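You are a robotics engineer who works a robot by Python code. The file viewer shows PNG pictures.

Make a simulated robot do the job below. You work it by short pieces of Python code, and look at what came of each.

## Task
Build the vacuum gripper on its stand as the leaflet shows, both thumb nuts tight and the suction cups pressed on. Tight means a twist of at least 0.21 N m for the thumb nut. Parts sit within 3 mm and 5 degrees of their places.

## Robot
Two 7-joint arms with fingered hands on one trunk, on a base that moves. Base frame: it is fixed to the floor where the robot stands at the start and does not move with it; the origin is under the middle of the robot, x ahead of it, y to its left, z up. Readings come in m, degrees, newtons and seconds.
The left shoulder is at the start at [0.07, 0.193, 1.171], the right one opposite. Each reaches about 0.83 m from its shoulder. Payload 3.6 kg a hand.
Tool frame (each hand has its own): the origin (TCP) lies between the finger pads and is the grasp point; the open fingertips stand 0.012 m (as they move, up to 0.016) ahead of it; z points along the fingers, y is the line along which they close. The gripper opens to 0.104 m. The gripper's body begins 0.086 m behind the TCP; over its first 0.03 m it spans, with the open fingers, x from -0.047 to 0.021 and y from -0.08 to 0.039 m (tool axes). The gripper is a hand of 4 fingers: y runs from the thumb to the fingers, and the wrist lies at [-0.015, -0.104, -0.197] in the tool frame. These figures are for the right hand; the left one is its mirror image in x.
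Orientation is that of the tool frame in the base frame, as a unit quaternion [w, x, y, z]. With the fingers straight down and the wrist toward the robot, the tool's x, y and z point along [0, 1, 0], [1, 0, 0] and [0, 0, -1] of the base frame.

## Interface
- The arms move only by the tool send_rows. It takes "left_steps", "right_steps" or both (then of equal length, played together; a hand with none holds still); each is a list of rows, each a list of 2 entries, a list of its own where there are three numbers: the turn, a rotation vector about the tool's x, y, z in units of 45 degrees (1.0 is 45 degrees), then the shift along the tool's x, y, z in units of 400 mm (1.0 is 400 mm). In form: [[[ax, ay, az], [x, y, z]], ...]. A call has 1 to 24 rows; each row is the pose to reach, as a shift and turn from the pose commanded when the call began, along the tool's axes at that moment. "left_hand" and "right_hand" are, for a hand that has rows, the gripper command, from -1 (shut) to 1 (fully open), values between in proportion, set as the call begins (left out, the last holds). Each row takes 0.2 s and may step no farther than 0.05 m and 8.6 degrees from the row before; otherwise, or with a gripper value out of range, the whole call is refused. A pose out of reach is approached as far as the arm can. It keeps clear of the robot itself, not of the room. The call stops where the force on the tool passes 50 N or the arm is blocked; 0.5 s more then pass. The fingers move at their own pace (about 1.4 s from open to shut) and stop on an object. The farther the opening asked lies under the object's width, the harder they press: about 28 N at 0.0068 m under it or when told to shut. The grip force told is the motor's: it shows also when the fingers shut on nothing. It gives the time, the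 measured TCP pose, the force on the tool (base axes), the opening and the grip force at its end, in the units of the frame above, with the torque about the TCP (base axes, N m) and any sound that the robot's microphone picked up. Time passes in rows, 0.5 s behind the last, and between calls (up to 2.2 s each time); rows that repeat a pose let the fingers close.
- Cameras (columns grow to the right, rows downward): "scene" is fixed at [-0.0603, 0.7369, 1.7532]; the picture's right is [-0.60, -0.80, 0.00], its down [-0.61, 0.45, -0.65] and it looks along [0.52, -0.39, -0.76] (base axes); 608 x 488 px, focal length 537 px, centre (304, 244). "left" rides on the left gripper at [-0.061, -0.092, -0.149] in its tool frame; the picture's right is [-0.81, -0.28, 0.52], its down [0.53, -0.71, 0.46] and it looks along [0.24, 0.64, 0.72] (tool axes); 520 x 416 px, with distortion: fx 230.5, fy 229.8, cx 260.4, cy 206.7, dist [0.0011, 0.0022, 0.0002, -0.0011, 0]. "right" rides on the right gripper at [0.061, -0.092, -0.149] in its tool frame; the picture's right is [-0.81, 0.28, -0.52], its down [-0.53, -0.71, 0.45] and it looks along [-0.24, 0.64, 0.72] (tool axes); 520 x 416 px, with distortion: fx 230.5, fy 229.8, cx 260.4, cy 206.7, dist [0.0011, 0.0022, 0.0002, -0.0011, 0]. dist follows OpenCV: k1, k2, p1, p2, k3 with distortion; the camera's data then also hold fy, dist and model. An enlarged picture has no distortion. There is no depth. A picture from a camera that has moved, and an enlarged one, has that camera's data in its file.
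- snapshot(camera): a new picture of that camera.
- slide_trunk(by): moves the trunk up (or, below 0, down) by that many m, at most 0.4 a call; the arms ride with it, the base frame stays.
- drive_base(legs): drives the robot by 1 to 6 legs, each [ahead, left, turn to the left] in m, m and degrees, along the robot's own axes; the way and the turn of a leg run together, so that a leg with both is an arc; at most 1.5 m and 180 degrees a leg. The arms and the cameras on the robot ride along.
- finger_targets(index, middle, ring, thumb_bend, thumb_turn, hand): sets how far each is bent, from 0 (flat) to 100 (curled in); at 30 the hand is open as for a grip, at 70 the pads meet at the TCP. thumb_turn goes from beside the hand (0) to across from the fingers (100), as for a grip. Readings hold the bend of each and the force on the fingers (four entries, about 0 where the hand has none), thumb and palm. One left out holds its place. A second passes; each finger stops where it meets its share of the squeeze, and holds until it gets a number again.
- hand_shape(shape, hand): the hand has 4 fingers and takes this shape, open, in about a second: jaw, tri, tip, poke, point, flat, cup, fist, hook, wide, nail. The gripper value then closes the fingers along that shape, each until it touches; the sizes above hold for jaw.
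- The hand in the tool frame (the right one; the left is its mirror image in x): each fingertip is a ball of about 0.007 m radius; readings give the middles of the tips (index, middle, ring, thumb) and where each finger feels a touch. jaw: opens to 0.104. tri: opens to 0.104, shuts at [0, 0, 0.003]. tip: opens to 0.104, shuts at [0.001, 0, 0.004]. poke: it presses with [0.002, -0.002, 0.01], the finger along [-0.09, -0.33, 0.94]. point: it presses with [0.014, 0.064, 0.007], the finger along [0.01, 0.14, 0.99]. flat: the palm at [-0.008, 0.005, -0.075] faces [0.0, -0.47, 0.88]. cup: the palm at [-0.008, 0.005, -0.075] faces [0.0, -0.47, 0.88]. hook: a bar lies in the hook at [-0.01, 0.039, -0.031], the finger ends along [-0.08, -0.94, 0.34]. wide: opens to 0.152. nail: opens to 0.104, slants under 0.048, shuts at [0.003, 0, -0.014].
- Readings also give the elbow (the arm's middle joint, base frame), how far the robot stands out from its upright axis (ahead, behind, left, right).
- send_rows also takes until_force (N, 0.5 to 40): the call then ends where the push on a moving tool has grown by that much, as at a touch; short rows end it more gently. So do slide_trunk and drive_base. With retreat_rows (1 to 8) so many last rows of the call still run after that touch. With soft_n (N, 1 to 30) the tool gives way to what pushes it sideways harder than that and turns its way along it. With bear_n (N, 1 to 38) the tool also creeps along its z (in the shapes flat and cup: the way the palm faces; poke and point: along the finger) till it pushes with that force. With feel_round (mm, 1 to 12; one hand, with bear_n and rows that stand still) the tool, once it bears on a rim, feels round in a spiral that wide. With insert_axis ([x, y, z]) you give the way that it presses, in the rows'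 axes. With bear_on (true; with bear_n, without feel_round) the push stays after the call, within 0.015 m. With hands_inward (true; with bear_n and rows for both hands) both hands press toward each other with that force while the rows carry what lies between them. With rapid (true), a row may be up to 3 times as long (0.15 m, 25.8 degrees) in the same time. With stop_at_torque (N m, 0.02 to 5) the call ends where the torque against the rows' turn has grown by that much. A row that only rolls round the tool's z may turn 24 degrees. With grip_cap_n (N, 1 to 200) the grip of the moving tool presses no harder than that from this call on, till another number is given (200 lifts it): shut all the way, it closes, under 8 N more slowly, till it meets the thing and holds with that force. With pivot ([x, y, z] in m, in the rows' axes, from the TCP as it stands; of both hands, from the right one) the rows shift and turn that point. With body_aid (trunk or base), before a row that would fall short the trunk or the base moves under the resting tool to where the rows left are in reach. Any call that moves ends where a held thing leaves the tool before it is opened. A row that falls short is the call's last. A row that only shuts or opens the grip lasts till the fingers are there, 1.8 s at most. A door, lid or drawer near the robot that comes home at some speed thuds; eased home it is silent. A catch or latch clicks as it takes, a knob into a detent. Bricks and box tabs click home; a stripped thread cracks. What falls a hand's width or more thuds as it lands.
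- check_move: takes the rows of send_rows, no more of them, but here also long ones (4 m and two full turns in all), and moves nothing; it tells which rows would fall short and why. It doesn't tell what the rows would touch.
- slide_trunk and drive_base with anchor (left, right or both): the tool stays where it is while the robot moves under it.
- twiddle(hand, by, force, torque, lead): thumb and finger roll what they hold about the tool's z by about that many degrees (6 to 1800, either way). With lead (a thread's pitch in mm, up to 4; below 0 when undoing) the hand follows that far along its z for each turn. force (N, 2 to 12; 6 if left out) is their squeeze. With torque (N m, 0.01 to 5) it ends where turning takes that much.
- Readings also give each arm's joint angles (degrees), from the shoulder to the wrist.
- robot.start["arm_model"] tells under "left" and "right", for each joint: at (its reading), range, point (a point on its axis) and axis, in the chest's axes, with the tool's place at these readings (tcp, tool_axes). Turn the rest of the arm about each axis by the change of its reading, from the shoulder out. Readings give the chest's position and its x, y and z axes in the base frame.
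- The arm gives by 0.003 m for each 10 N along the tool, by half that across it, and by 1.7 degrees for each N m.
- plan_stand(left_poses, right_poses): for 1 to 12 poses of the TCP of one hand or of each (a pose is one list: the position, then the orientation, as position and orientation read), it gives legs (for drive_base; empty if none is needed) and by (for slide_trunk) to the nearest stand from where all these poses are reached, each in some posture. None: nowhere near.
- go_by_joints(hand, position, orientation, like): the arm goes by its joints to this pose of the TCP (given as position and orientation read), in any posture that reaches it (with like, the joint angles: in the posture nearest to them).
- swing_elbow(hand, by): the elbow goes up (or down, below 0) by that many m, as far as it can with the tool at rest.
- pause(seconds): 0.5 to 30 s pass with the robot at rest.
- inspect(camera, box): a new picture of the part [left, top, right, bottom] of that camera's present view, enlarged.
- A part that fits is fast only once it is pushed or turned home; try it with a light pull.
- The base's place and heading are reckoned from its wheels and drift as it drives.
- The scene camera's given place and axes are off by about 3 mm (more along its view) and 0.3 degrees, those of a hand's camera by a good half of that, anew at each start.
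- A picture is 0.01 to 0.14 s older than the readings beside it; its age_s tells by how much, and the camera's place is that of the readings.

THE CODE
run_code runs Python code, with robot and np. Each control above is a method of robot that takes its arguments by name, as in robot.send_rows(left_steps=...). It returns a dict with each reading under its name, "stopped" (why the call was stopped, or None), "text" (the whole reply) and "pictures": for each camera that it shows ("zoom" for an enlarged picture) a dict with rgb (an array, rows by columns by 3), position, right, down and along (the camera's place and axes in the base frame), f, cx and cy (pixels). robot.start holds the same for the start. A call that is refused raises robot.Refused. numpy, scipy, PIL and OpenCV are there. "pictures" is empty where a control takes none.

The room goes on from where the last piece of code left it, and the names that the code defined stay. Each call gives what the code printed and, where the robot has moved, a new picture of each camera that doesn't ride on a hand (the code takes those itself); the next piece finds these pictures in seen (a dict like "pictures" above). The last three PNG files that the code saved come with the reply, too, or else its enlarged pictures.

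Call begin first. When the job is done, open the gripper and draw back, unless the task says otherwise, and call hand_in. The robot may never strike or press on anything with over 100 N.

Request:
begin()

```text
The code runs in /workdir/runs/start0.
t: 0.0
left_position: [0.3865, 0.4353, 1.1489]
left_orientation: [0.0, 0.707, 0.707, 0.0]
left_contact_force: [-0.6, -0.2, -0.1]
left_torque: [0.0, -0.01, 0.0]
left_grip_width: 0.1036
left_gripper_force: 0.0
left_shape: jaw
left_bend: [30.0, 30.0, 30.0, 30.0, 97.0]
left_finger forces: [0.0, 0.1, 0.1, 0.0, 0.0, 0.0]
left_fingertips: [[-0.0067, 0.0567, 0.0035], [0.0109, 0.0585, 0.0041], [0.0278, 0.0603, 0.0005], [0.0003, -0.0599, 0.0016]]
left_joint angles: [28.3, 79.6, 45.4, 113.9, 85.7, -101.0, 16.6]
left_elbow: [0.0889, 0.5017, 1.1339]
right_position: [0.354, 0.0336, 1.1836]
right_orientation: [0.001, 0.707, 0.708, 0.001]
right_contact_force: [-0.2, -0.1, -0.8]
right_torque: [0.0, 0.01, 0.02]
right_grip_width: 0.1035
right_gripper_force: 0.0
right_shape: jaw
right_bend: [30.0, 30.0, 30.0, 30.0, 97.0]
right_finger forces: [0.0, 0.0, 0.0, 0.0, 0.0, 0.1]
right_fingertips: [[0.0057, 0.0576, 0.0034], [-0.0113, 0.0599, 0.0041], [-0.0274, 0.0589, -0.0007], [-0.0005, -0.0589, 0.0017]]
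right_joint angles: [141.1, 14.0, -65.1, 120.9, -91.1, 115.2, -76.3]
right_elbow: [0.3485, -0.2417, 1.3042]
trunk travel left (down, up): [-0.404, 0.132]
robot x, y, heading: [0.0002, 0.0003, 0.2]
stands out: [0.463, 0.26, 0.566, 0.313]
chest position: [0.0516, 0.0005, 1.1811]
chest axes: [[0.8839, 0.0, -0.4677], [0.0, 1.0, 0.0], [0.4677, 0.0, 0.8839]]
at 0 s; pictures: scene
```

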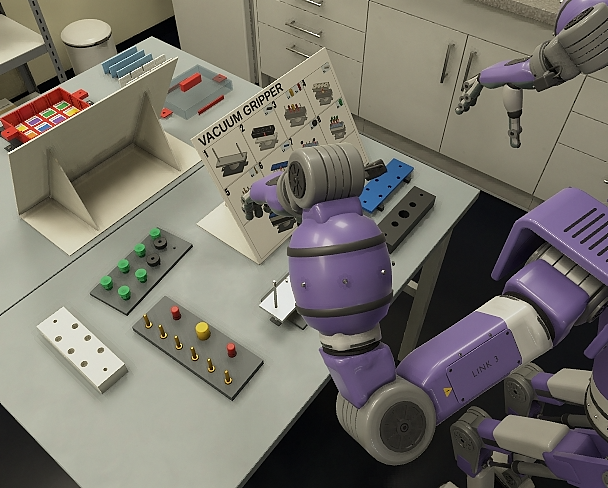

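```python
from PIL import Image
import json
def save(p,name,scale=1):
    im=Image.fromarray(np.asarray(p['rgb']).astype(np.uint8))
    if scale!=1: im=im.resize((int(im.width*scale),int(im.height*scale)),Image.LANCZOS)
    im.save(name)
print(robot.start.keys())
print(robot.start['arm_model'])
l=robot.snapshot(camera='left'); r=robot.snapshot(camera='right')
print(l.keys()); print({k:v for k,v in l['pictures']['left'].items() if k!='rgb'})
save(l['pictures']['left'],'l.png',2); save(r['pictures']['right'],'r.png',2)
z=robot.inspect(camera='scene',box=[185,40,375,270])
save(z['pictures']['zoom'],'z.png')
print({k:v for k,v in z['pictures']['zoom'].items() if k!='rgb'}, z['pictures']['zoom']['rgb'].shape)
```

```text
dict_keys(['stopped', 'text', 't', 'left_position', 'left_orientation', 'left_contact_force', 'left_torque', 'left_grip_width', 'left_gripper_force', 'left_shape', 'left_bend', 'left_finger forces', 'left_fingertips', 'left_joint angles', 'left_elbow', 'right_position', 'right_orientation', 'right_contact_force', 'right_torque', 'right_grip_width', 'right_gripper_force', 'right_shape', 'right_bend', 'right_finger forces', 'right_fingertips', 'right_joint angles', 'right_elbow', 'trunk travel left (down, up)', 'robot x, y, heading', 'stands out', 'chest position', 'chest axes', 'pictures', 'arm_model'])
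{'left': {'at': [28.33, 79.59, 45.38, 113.9, 85.66, -100.98, 16.62], 'range': [[-66.0, 170.0], [-23.0, 147.0], [-147.0, 147.0], [2.0, 144.0], [-164.0, 164.0], [-115.0, 115.0], [-172.0, 172.0]], 'point': [[0.02, 0.1246, 0.0], [0.02, 0.1926, 0.0], [0.028, 0.2847, -0.0149], [0.0551, 0.5032, -0.022], [0.0817, 0.5051, 0.071], [0.1261, 0.4501, 0.2536], [0.1759, 0.4501, 0.2303]], 'axis': [[0.0, -1.0, 0.0], [0.8802, 0.0, 0.4745], [-0.0858, -0.9835, 0.1591], [0.9543, -0.127, -0.2704], [-0.2269, 0.2808, -0.9326], [-0.1215, -0.9582, -0.2589], [-0.9054, 0.0001, 0.4245]], 'slides': [False, False, False, False, False, False, False], 'tcp': [0.3107, 0.4351, 0.1281], 'tool_axes': [[0.0001, 1.0, -0.0001], [0.8839, 0.0, 0.4676], [0.4676, -0.0001, -0.8839]]}, 'right': {'at': [141.07, 13.99, -65.12, 120.88, -91.08, 115.16, -76.31], 'range': [[-66.0, 170.0], [-23.0, 147.0], [-147.0, 147.0], [2.0, 144.0], [-164.0, 164.0], [-115.0, 115.0], [-172.0, 172.0]], 'point': [[0.02, -0.1246, 0.0], [0.02, -0.1926, 0.0], [0.0771, -0.2152, 0.0707], [0.2047, -0.2424, 0.2482], [0.1733, -0.1542, 0.2723], [0.0802, 0.0181, 0.2696], [0.13, 0.018, 0.2463]], 'axis': [[0.0, -1.0, 0.0], [0.7779, 0.0, -0.6283], [0.6097, -0.2418, 0.7549], [-0.7697, -0.4083, 0.4908], [-0.4755, 0.8796, -0.014], [-0.4114, -0.2365, -0.8802], [0.906, -0.0003, -0.4234]], 'slides': [False, False, False, False, False, False, False], 'tcp': [0.2649, 0.033, 0.1443], 'tool_axes': [[0.0003, 1.0, 0.0], [0.8833, -0.0003, 0.4687], [0.4687, -0.0001, -0.8833]]}}
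dict_keys(['stopped', 'text', 'taken', 'pictures'])
{'position': array([0.2944, 0.3733, 1.2976]), 'right': array([-0.2757, -0.8104, -0.5168]), 'down': array([-0.7135,  0.5329, -0.4549]), 'along': array([ 0.6441,  0.2433, -0.7252]), 'f': 230.5, 'cx': 260.4, 'cy': 206.7, 'fy': 229.8, 'dist': array([ 0.0011,  0.0022,  0.0002, -0.0011,  0.    ]), 'model': 'radial', 'age_s': 0.046}
{'position': array([-0.0603,  0.7369,  1.7532]), 'right': array([-0.5964, -0.8027,  0.    ]), 'down': array([-0.6111,  0.4541, -0.6484]), 'along': array([ 0.5204, -0.3867, -0.7613]), 'f': 1138.7, 'cx': 354.9, 'cy': 432.8, 'age_s': 0.065} (488, 608, 3)
at 0 s; pictures: l.png, r.png, z.png
```

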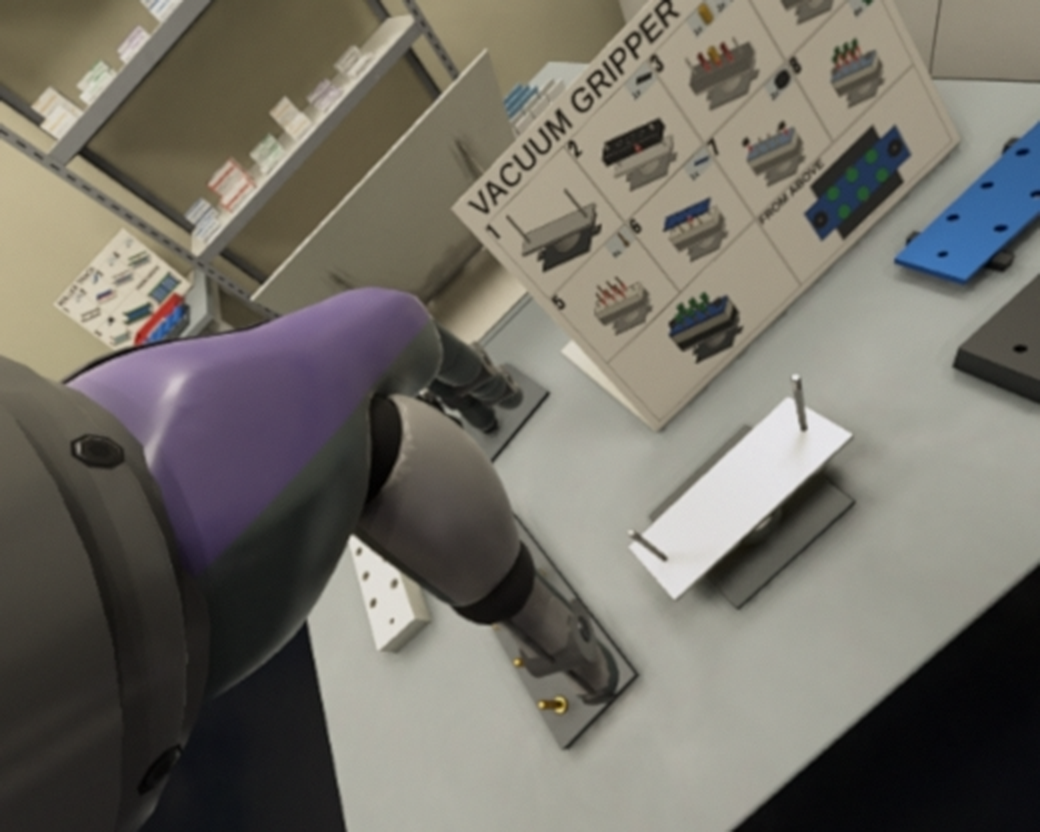

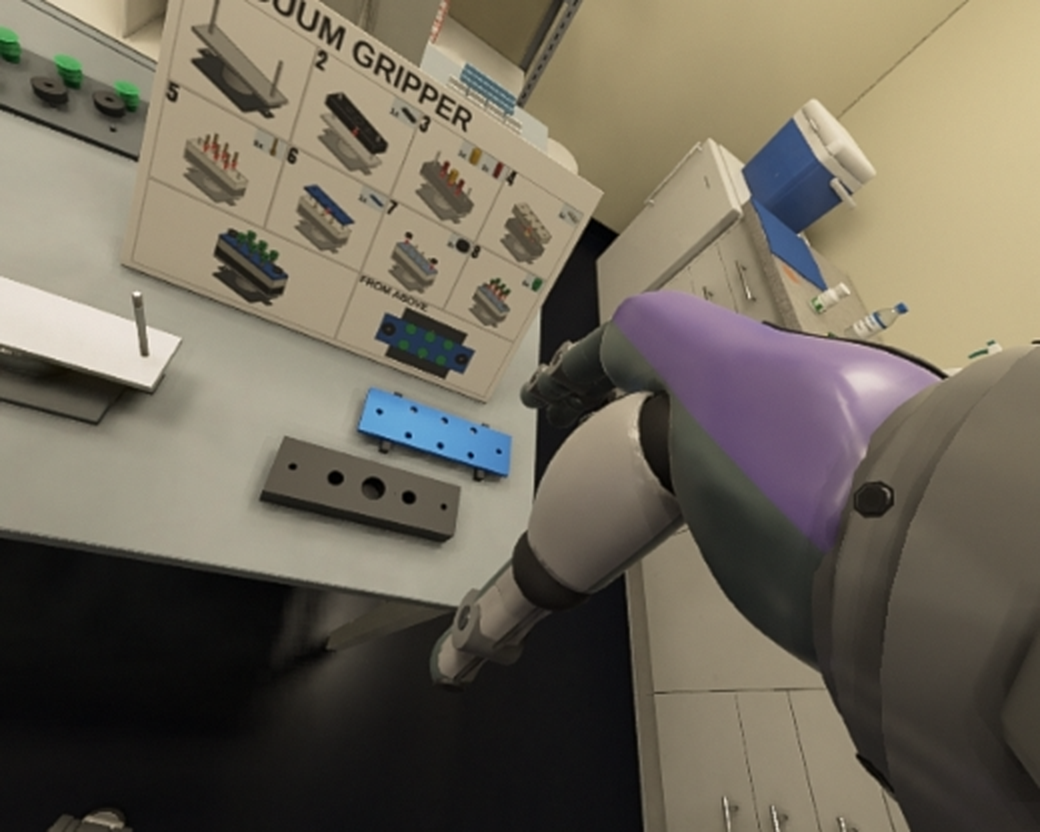

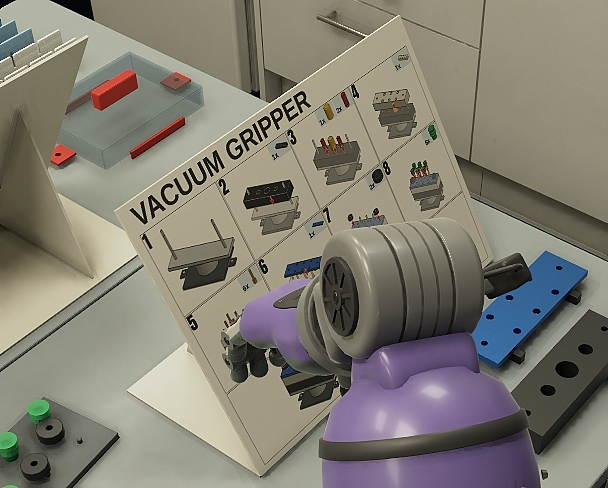

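```python
def zoom(cam,box,name=None,scale=1):
    z=robot.inspect(camera=cam,box=[int(b) for b in box])['pictures']['zoom']
    if name: save(z,name,scale)
    return z
zoom('right',[70,0,190,100],'a.png',2)
zoom('right',[170,50,290,170],'b.png',2)
zoom('right',[90,90,250,210],'c.png',2)
```

```text
at 0 s; pictures: a.png, b.png, c.png
```

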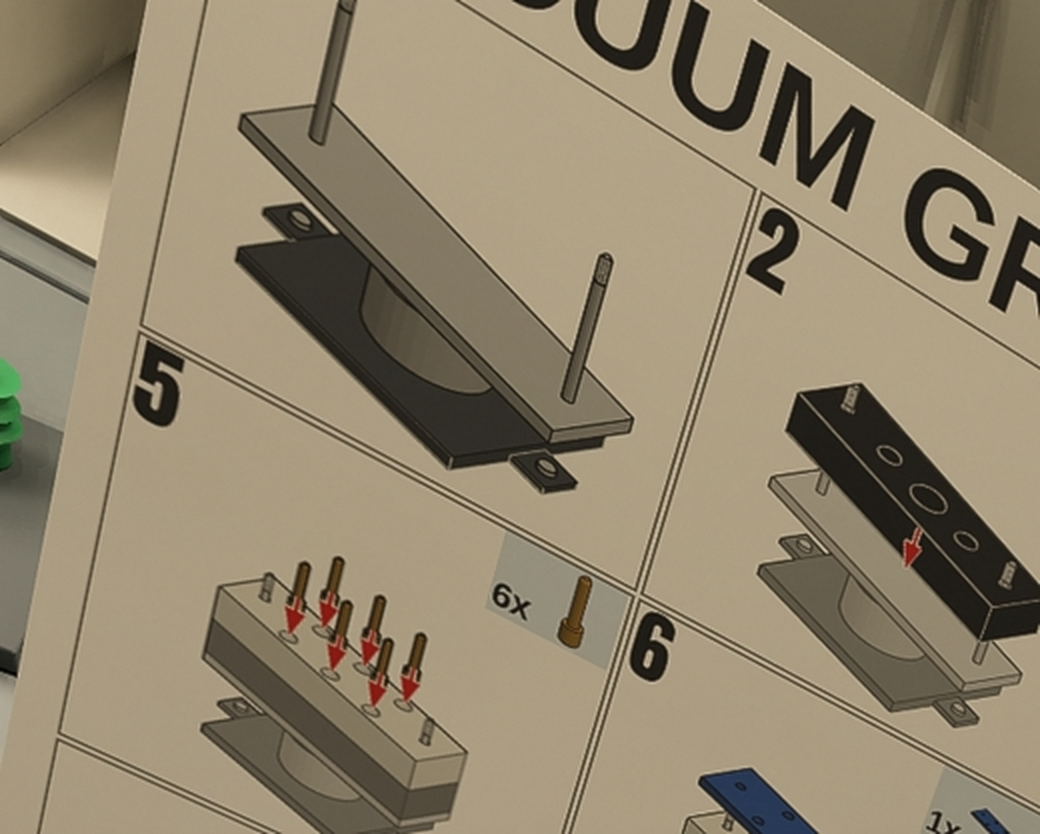

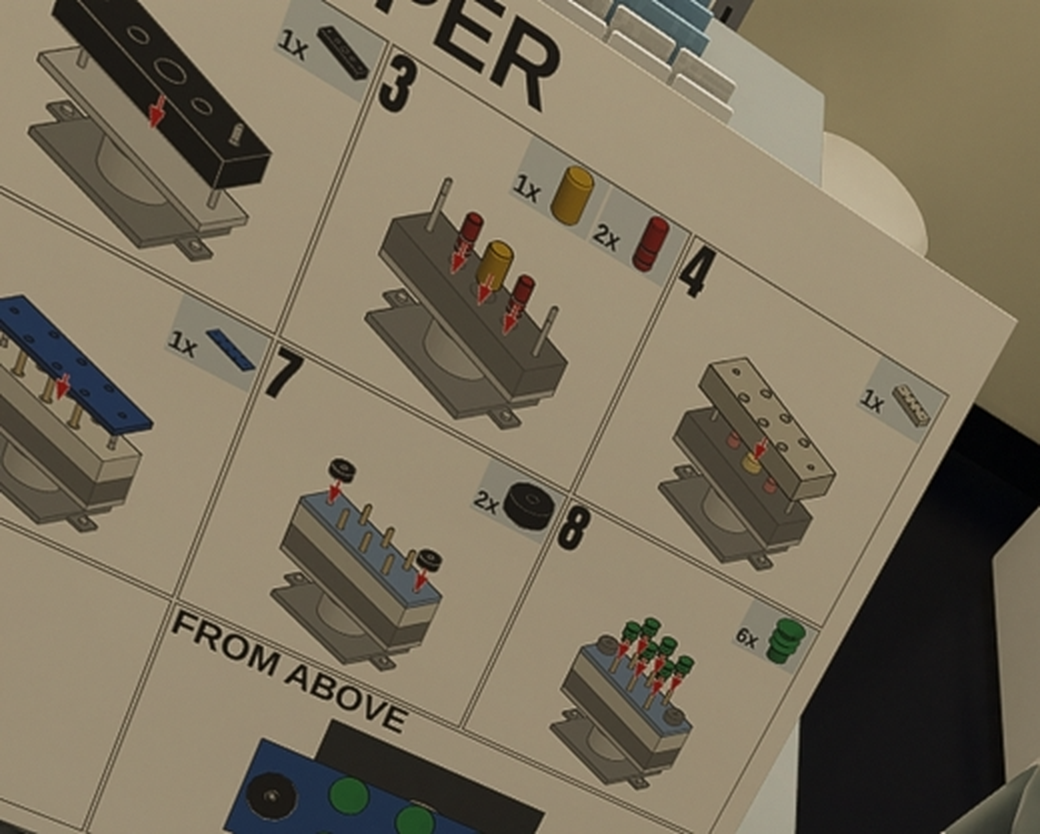

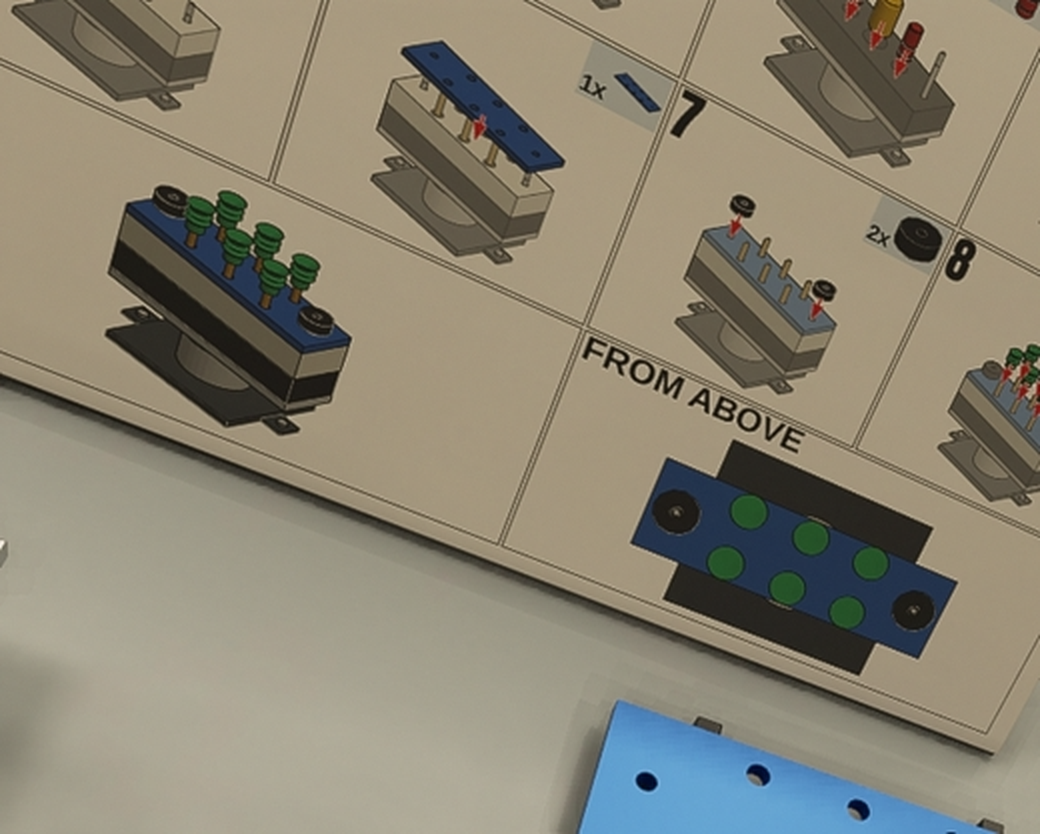

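```python
zoom('right',[200,60,270,116],'a.png',2)
zoom('scene',[120,280,280,410],'b.png',2)
zoom('scene',[80,215,200,320],'c.png',2)
```

```text
at 0 s; pictures: a.png, b.png, c.png
```

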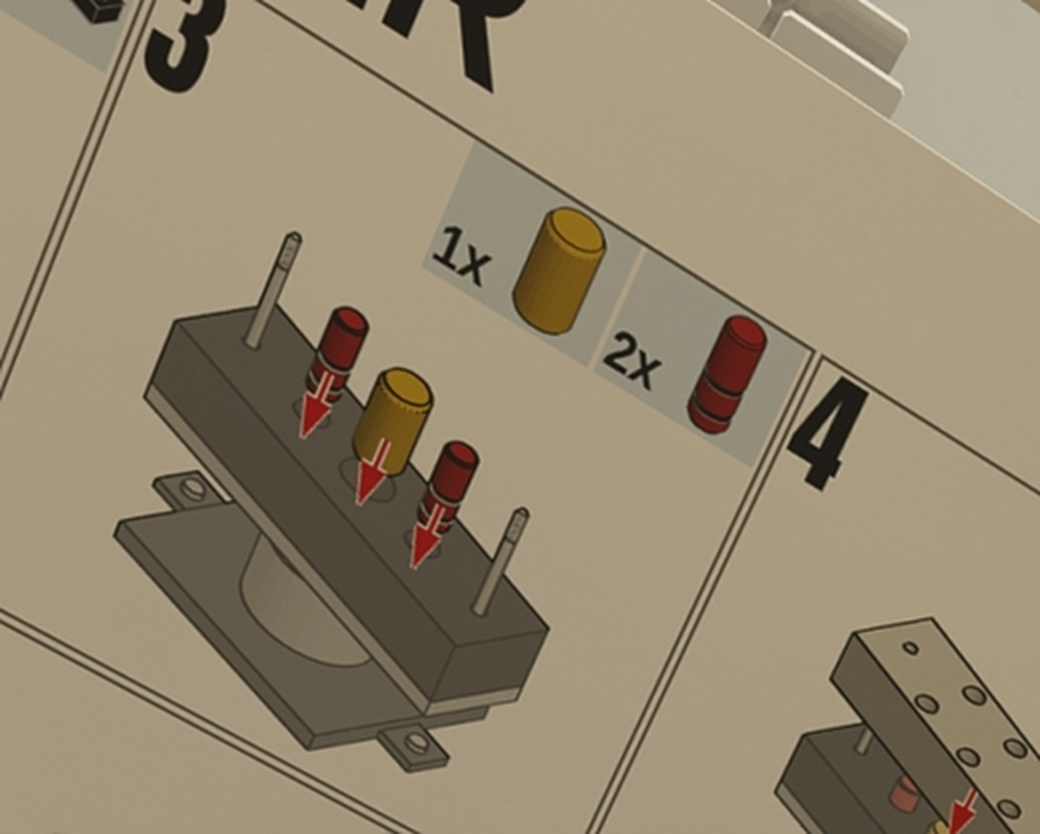

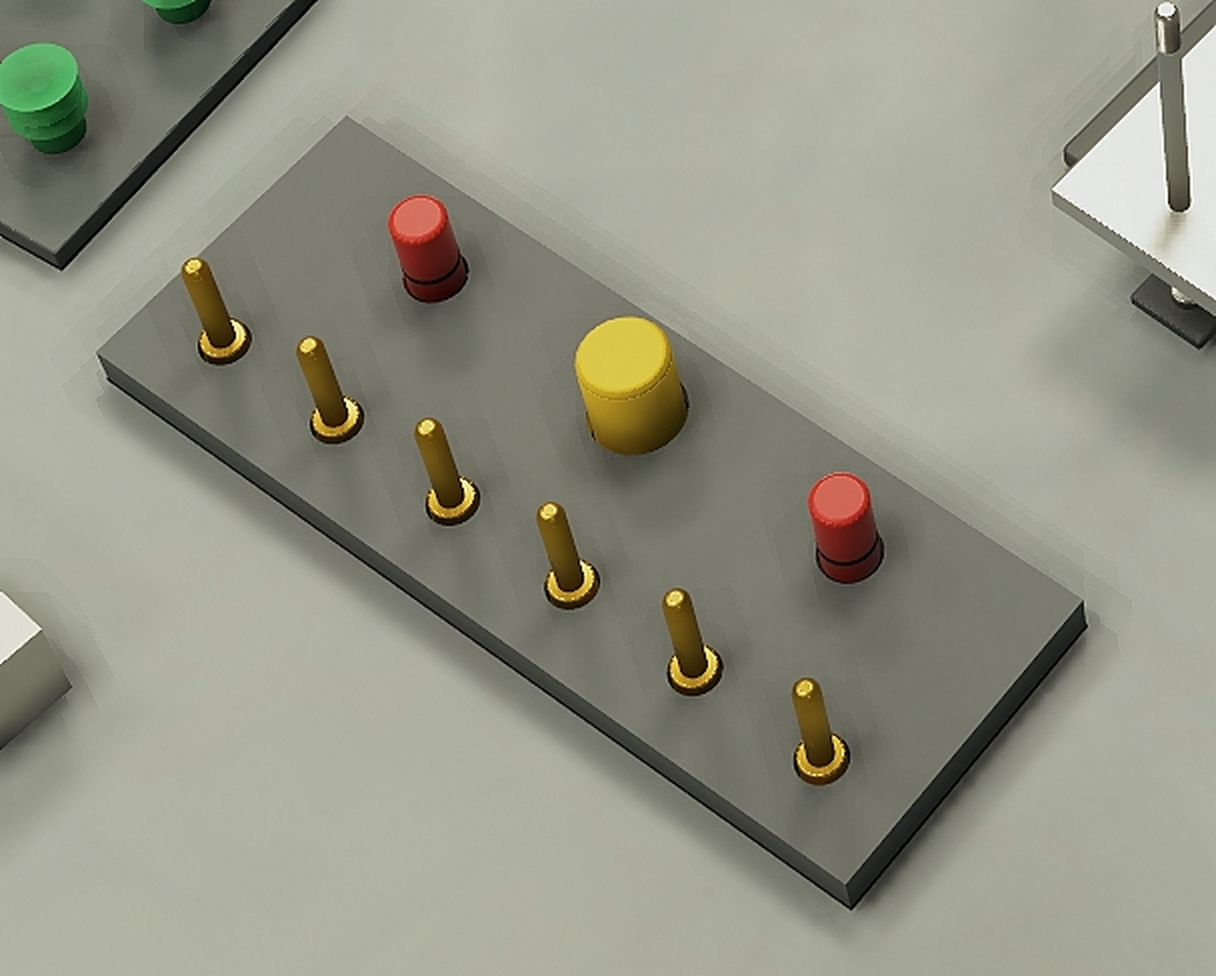

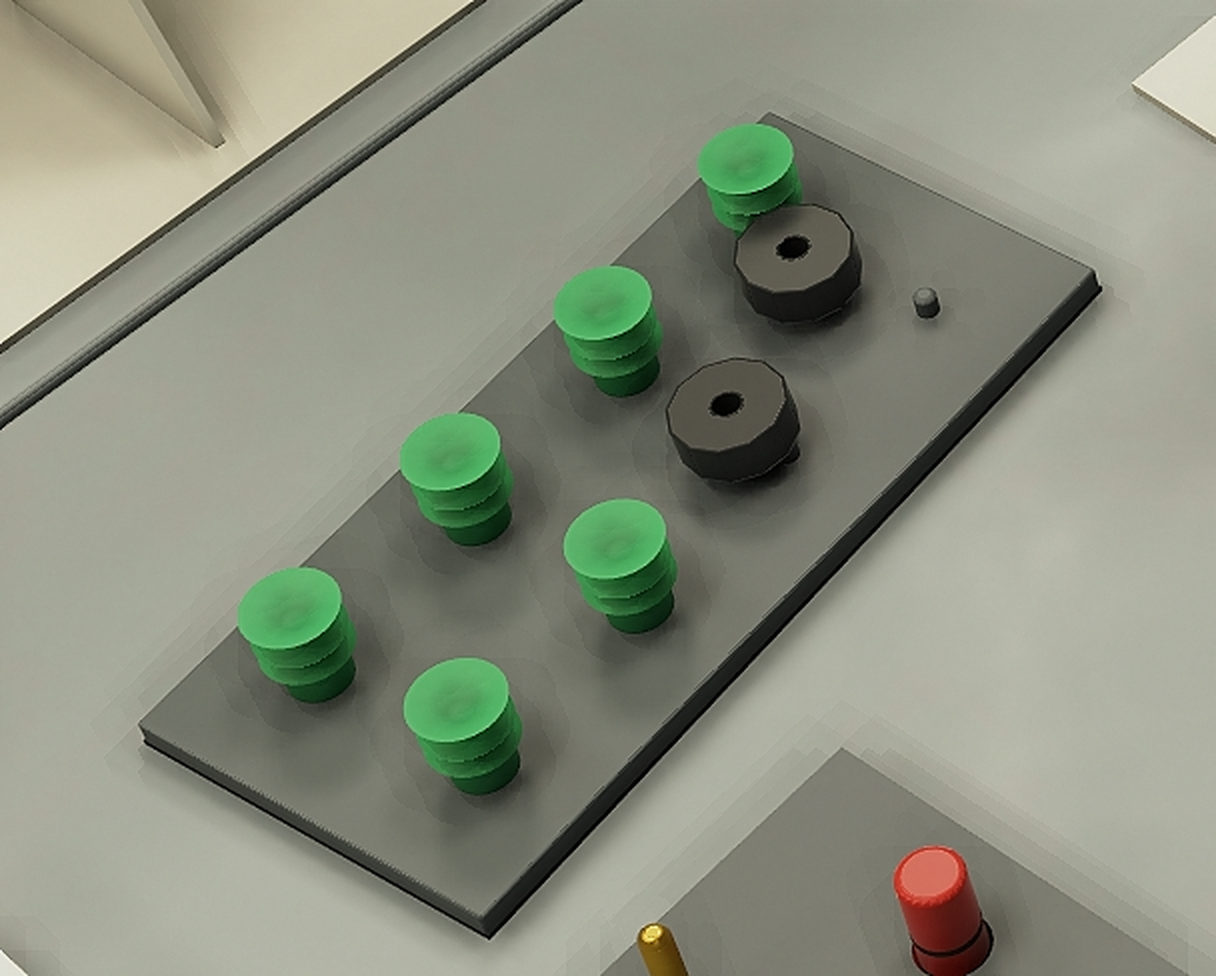

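```python
import cv2
from scipy.spatial.transform import Rotation as Rot
def ray(p,u,v):
    fx=p['f']; fy=p.get('fy',fx)
    x=(u-p['cx'])/fx; y=(v-p['cy'])/fy
    if 'dist' in p and p['dist'] is not None:
        K=np.array([[fx,0,p['cx']],[0,fy,p['cy']],[0,0,1.]])
        x,y=cv2.undistortPoints(np.array([[[u,v]]],float),K,np.array(p['dist'],float))[0,0]
    d=np.array(p['along'])+x*np.array(p['right'])+y*np.array(p['down'])
    return np.array(p['position'],float),d/np.linalg.norm(d)
def onz(p,u,v,z):
    o,d=ray(p,u,v); return o+d*(z-o[2])/d[2]
def proj(p,X):
    d=np.array(X,float)-np.array(p['position']); 
    z=d@p['along']; x=d@p['right']/z; y=d@p['down']/z
    if 'dist' in p and p['dist'] is not None:
        k1,k2,p1,p2,k3=p['dist']; r2=x*x+y*y; s=1+k1*r2+k2*r2*r2+k3*r2**3
        x,y=x*s+2*p1*x*y+p2*(r2+2*x*x), y*s+p1*(r2+2*y*y)+2*p2*x*y
    return np.array([p['cx']+p['f']*x,p['cy']+p.get('fy',p['f'])*y])
def tri(obs):
    A=np.zeros((3,3));b=np.zeros(3);R=[]
    for p,u,v in obs:
        o,d=ray(p,u,v);M=np.eye(3)-np.outer(d,d);A+=M;b+=M@o;R.append((o,M))
    X=np.linalg.solve(A,b)
    return X,[round(float(np.linalg.norm(M@(X-o)))*1000,2) for o,M in R]
np.set_printoptions(precision=4,suppress=True,linewidth=150)
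S0=robot.start['pictures']['scene']
L0=l['pictures']['left'];R0=r['pictures']['right']
zl=zoom('left',[300,175,440,310],'a.png',2)
zs=zoom('scene',[25,295,145,405],'b.png',2)
zr=zoom('right',[120,185,270,285],'c.png',2)
for z in (zl,zs,zr): print({k:v for k,v in z.items() if k!='rgb'})
```

```text
{'position': array([0.2944, 0.3733, 1.2976]), 'right': array([-0.2757, -0.8104, -0.5168]), 'down': array([-0.7135,  0.5329, -0.4549]), 'along': array([ 0.6441,  0.2433, -0.7252]), 'f': 710.3, 'cx': -78.2, 'cy': 98.0, 'age_s': 0.046}
{'position': array([-0.0603,  0.7369,  1.7532]), 'right': array([-0.5964, -0.8027,  0.    ]), 'down': array([-0.6111,  0.4541, -0.6484]), 'along': array([ 0.5204, -0.3867, -0.7613]), 'f': 2380.9, 'cx': 1275.6, 'cy': -226.3, 'age_s': 0.065}
{'position': array([0.2615, 0.0936, 1.3335]), 'right': array([ 0.2728, -0.8107,  0.518 ]), 'down': array([-0.7126, -0.5321, -0.4573]), 'along': array([ 0.6464, -0.2444, -0.7228]), 'f': 800.6, 'cx': 486.4, 'cy': 110.0, 'age_s': 0.05}
at 0 s; pictures: a.png, b.png, c.png
```

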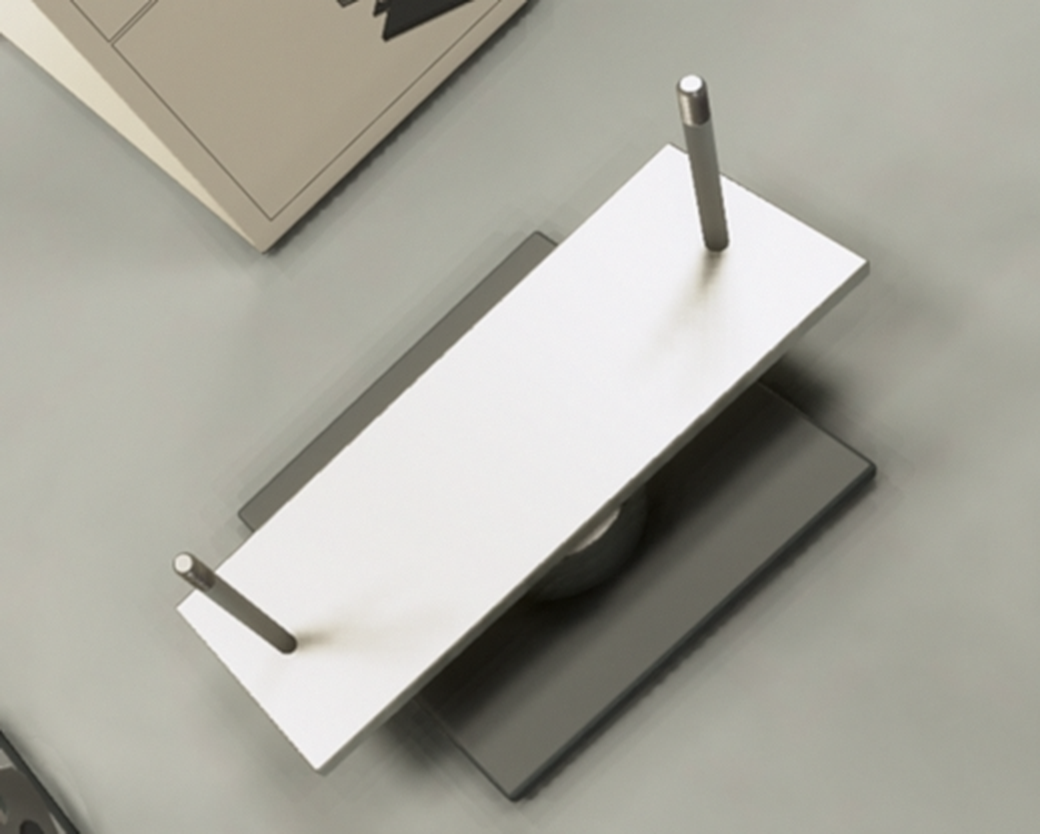

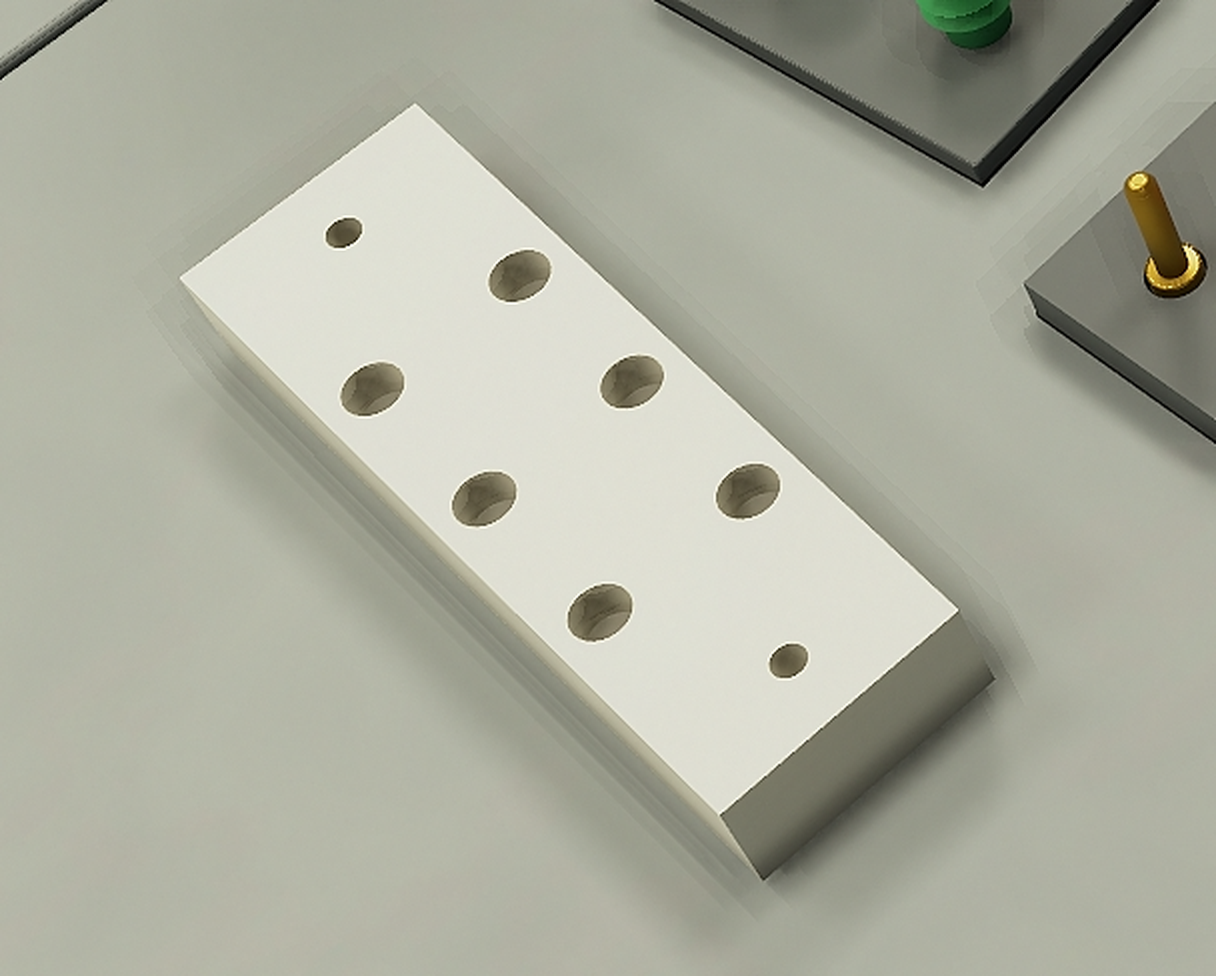

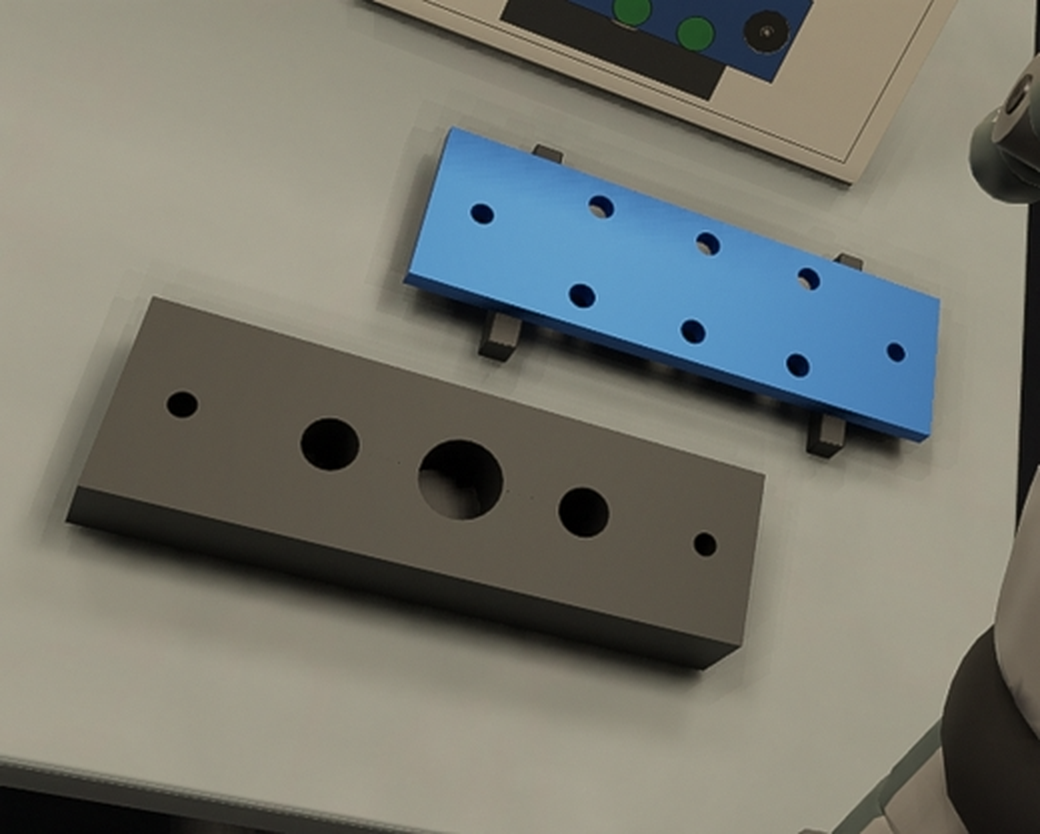

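```python
zs2=zoom('scene',[245,265,325,335],'a.png',2)
zs3=zoom('scene',[345,150,445,255],'b.png',2)
zr2=zoom('right',[0,125,110,220],'c.png',2)
```

```text
at 0 s; pictures: a.png, b.png, c.png
```

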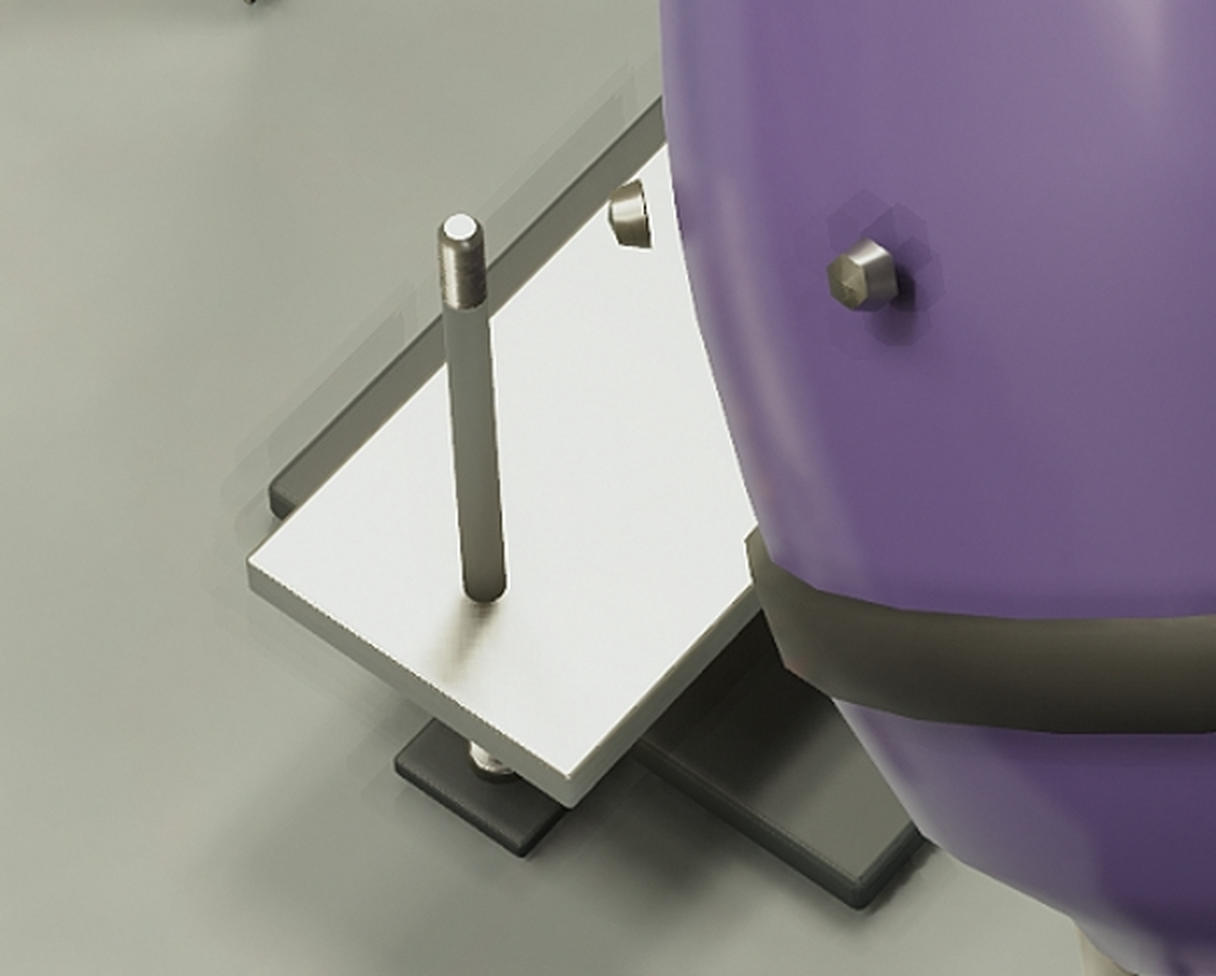

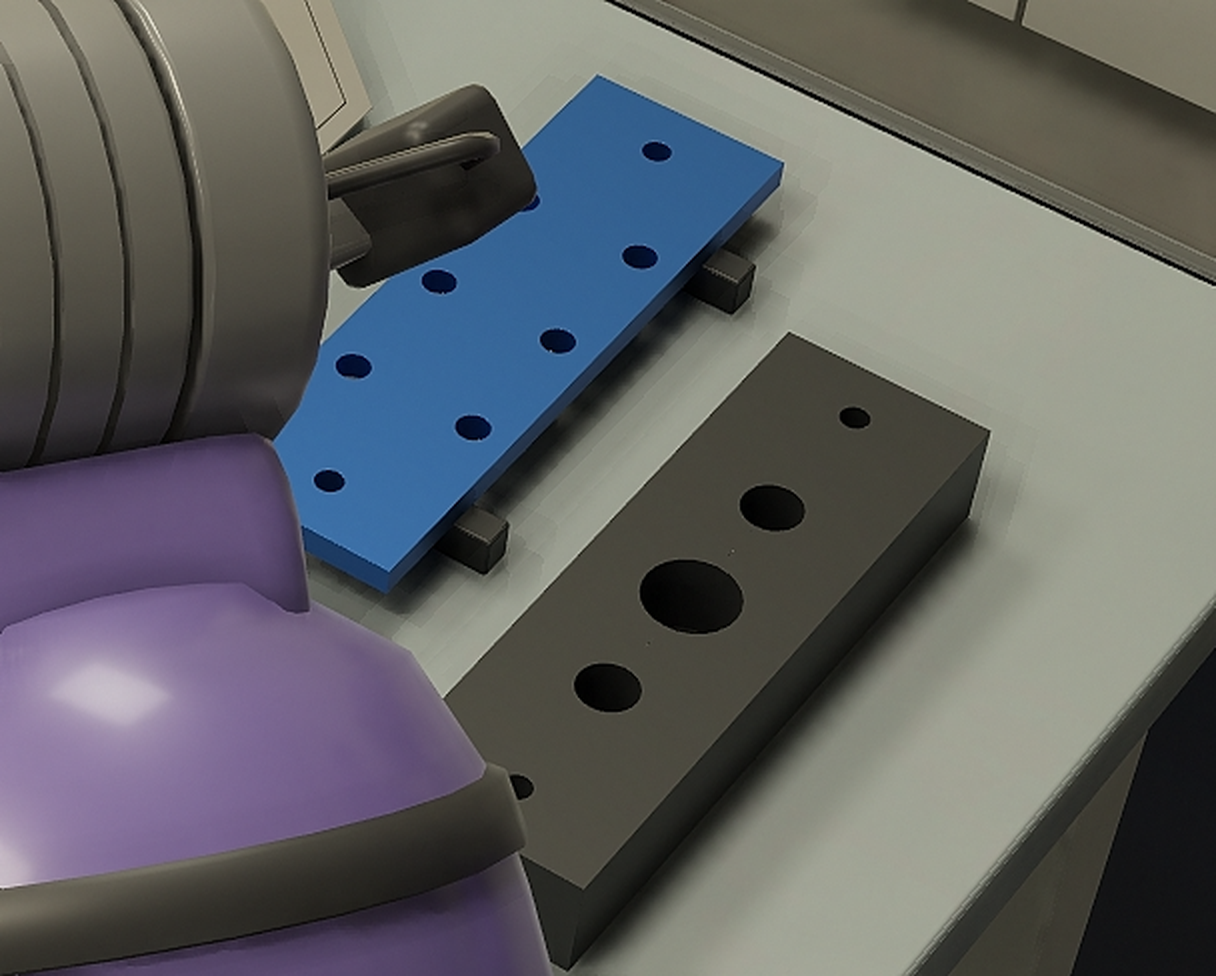

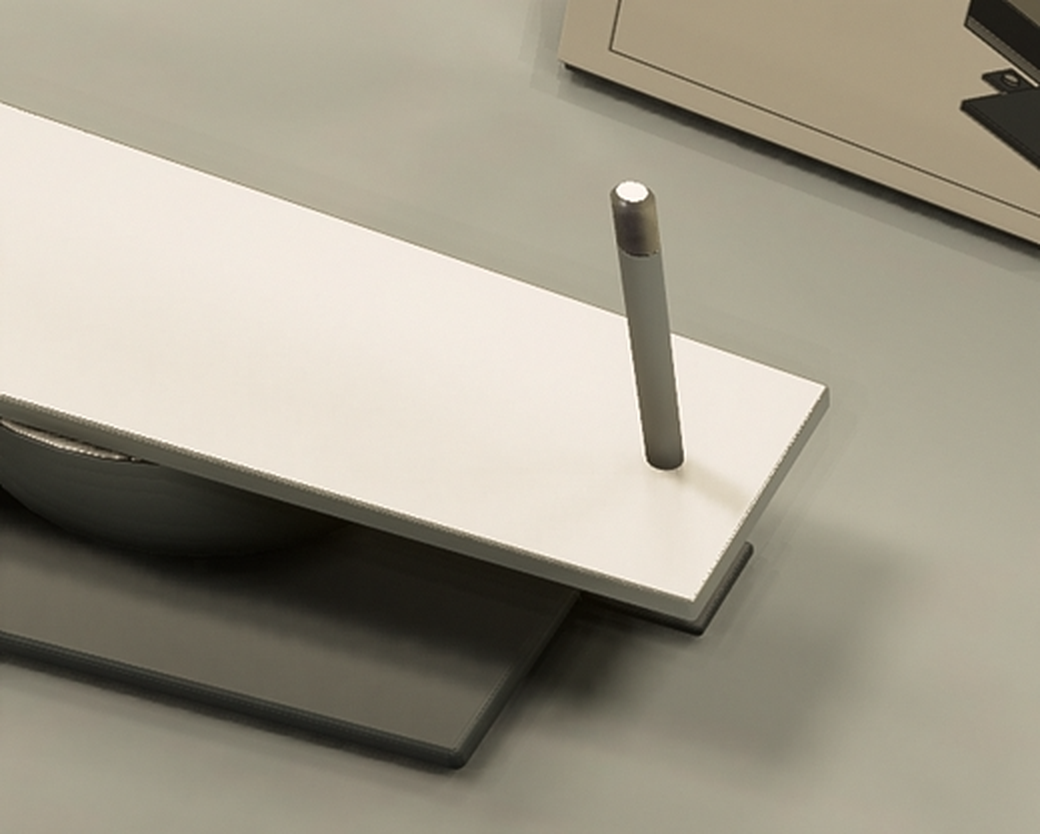

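```python
def T(*obs):
    return tri([(p,u/2,v/2) for p,u,v in obs])
print('rodL top',T((zl,183,563),(zs2,460,227)))
print('rodL base',T((zl,289,646),(zs2,485,586)))
print('rodR top',T((zl,691,85),(zr2,631,191)))
print('rodR base',T((zl,716,243),(zr2,665,459)))
print('plate cornerLfar',T((zl,177,607),(zs2,249,559)))
print('plate cornerLnear',T((zl,318,768),(zs2,569,778)))
print('plate cornerRfar',T((zl,668,145),(zr2,825,386)))
print('plate cornerRnear',T((zl,866,260),(zr2,694,598)))
print('foot near L bottom',T((zl,513,801),(zs2,860,908)))
print('foot near R bottom',T((zl,875,474),(zr2,459,768)))
print('black far R',T((zs3,789,333),(zr,765,475)))
print('black near R',T((zs3,990,431),(zr,742,646)))
print('black near R bottom',T((zs3,969,517),(zr,704,670)))
print('black near L',T((zs3,585,888),(zr,79,486)))
print('black near L bottom',T((zs3,568,968),(zr,66,521)))
print('black holeR',T((zs3,854,417),(zr,705,544)))
print('black hole mid',T((zs3,691,596),(zr,460,479)))
print('blue holeR',T((zs3,656,151),(zr,896,352)))
print('blue holeL',T((zs3,329,481),(zr,482,213)))
print('blue nearL',T((zs3,388,573),(zr,408,273)))
print('blue nearR',T((zs3,783,163),(zr,931,434)))
print('blue farR',T((zs3,598,75),(zr,940,299)))
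```

```text
rodL top (array([0.4285, 0.4369, 0.9763]), [3.07, 3.07])
rodL base (array([0.4274, 0.4368, 0.8949]), [3.68, 3.68])
rodR top (array([0.4642, 0.2846, 0.9844]), [1.6, 1.6])
rodR base (array([0.4644, 0.2847, 0.903 ]), [1.55, 1.55])
plate cornerLfar (array([0.4516, 0.4603, 0.8936]), [3.11, 3.11])
plate cornerLnear (array([0.3962, 0.4449, 0.8943]), [3.33, 3.33])
plate cornerRfar (array([0.4957, 0.2767, 0.9027]), [1.6, 1.6])
plate cornerRnear (array([0.442 , 0.2617, 0.9038]), [1.76, 1.76])
foot near L bottom (array([0.3782, 0.4093, 0.8506]), [3.47, 3.47])
foot near R bottom (array([0.4089, 0.284 , 0.8578]), [1.91, 1.91])
black far R (array([ 0.5261, -0.0248,  0.8772]), [1.36, 1.36])
black near R (array([ 0.4699, -0.0395,  0.8783]), [1.54, 1.54])
black near R bottom (array([ 0.4699, -0.0396,  0.8481]), [1.21, 1.21])
black near L (array([0.4196, 0.1439, 0.8793]), [1.23, 1.23])
black near L bottom (array([0.4197, 0.1442, 0.8504]), [1.31, 1.31])
black holeR (array([ 0.4935, -0.0155,  0.8785]), [1.53, 1.53])
black hole mid (array([0.4725, 0.0604, 0.8792]), [1.42, 1.42])
blue holeR (array([ 0.6053, -0.0551,  0.8661]), [1.47, 1.47])
blue holeL (array([0.5624, 0.0971, 0.868 ]), [1.17, 1.17])
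blue nearL (array([0.5297, 0.1059, 0.8675]), [1.42, 1.42])
blue nearR (array([ 0.582 , -0.0792,  0.866 ]), [1.27, 1.27])
blue farR (array([ 0.6376, -0.0638,  0.866 ]), [1.21, 1.21])
at 0 s; pictures: none, as the robot has not moved
```

```python
zb=zoom('scene',[120,280,280,410]); zc=zoom('scene',[80,215,200,320])
def O(p,u,v,z): return onz(p,u/2,v/2,z)
print('white',[O(zs,*q,0.88) for q in [(415,103),(181,277),(721,814),(959,610),(343,232),(788,660)]])
print('white holes',[O(zs,*q,0.88) for q in [(520,275),(632,381),(748,491),(372,389),(484,498),(600,612)]])
print('tray1',[O(zb,*q,0.862) for q in [(347,116),(98,353),(848,883),(1084,601)]])
print('stems',[O(zb,*q,0.862) for q in [(224,341),(337,419),(452,499),(571,583),(694,668),(821,758)]])
print('ins',[O(zb,*q,0.862) for q in [(436,272),(638,410),(849,553)]])
print('tray2',[O(zc,*q,0.858) for q in [(770,113),(140,725),(487,917),(1096,270)]])
print('cups',[O(zc,*q,0.888) for q in [(746,159),(603,302),(451,451),(290,608),(615,538),(456,699)]])
print('nuts',[O(zc,*q,0.875) for q in [(793,247),(726,403)]])
print('table',[onz(S0,*q,0.85) for q in [(480,190),(243,487),(330,378),(0,315),(195,170)]])
print('leaflet bottom',[onz(S0,*q,0.85) for q in [(259,265),(196,223)]], onz(R0,243,200,.85),onz(R0,62,132,.85))
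print('leaflet top L',tri([(S0,191,139),(L0,226,104)]),'top R',tri([(S0,325,47),(R0,302,96)]))
```

```text
white [array([0.6874, 0.7644, 0.88  ]), array([0.6739, 0.8205, 0.88  ]), array([0.4887, 0.7767, 0.88  ]), array([0.502 , 0.7205, 0.88  ]), array([0.6643, 0.7888, 0.88  ]), array([0.5122, 0.7528, 0.88  ])]
white holes [array([0.6313, 0.7624, 0.88  ]), array([0.5923, 0.7532, 0.88  ]), array([0.5532, 0.744 , 0.88  ]), array([0.6229, 0.7976, 0.88  ]), array([0.5841, 0.7883, 0.88  ]), array([0.5449, 0.779 , 0.88  ])]
tray1 [array([0.6064, 0.5901, 0.862 ]), array([0.5778, 0.6756, 0.862 ]), array([0.3402, 0.5967, 0.862 ]), array([0.3681, 0.5117, 0.862 ])]
stems [array([0.5618, 0.648 , 0.862 ]), array([0.5237, 0.6352, 0.862 ]), array([0.4858, 0.6227, 0.862 ]), array([0.4475, 0.6103, 0.862 ]), array([0.4095, 0.5976, 0.862 ]), array([0.371 , 0.5852, 0.862 ])]
ins [array([0.548 , 0.5943, 0.862 ]), array([0.4805, 0.5727, 0.862 ]), array([0.4138, 0.5511, 0.862 ])]
tray2 [array([0.7884, 0.5173, 0.858 ]), array([0.7065, 0.71  , 0.858 ]), array([0.615 , 0.6702, 0.858 ]), array([0.6972, 0.4783, 0.858 ])]
cups [array([0.7502, 0.5357, 0.888 ]), array([0.73  , 0.5813, 0.888 ]), array([0.7104, 0.6271, 0.888 ]), array([0.6909, 0.673 , 0.888 ]), array([0.6666, 0.6086, 0.888 ]), array([0.6472, 0.6544, 0.888 ])]
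nuts [array([0.731 , 0.5363, 0.875 ]), array([0.6978, 0.5697, 0.875 ])]
table [array([ 0.441 , -0.1657,  0.85  ]), array([0.2064, 0.66  , 0.85  ]), array([0.2713, 0.4315, 0.85  ]), array([0.7686, 0.8734, 0.85  ]), array([0.9153, 0.3521, 0.85  ])]
leaflet bottom [array([0.5671, 0.3906, 0.85  ]), array([0.755 , 0.4387, 0.85  ])] [ 0.6791 -0.0147  0.85  ] [0.5671 0.389  0.85  ]
leaflet top L (array([0.7152, 0.4263, 1.1108]), [0.29, 0.29]) top R (array([0.8229, 0.0209, 1.1126]), [0.06, 0.06])
at 0 s; pictures: 017_zoom.png, 018_zoom.png
```

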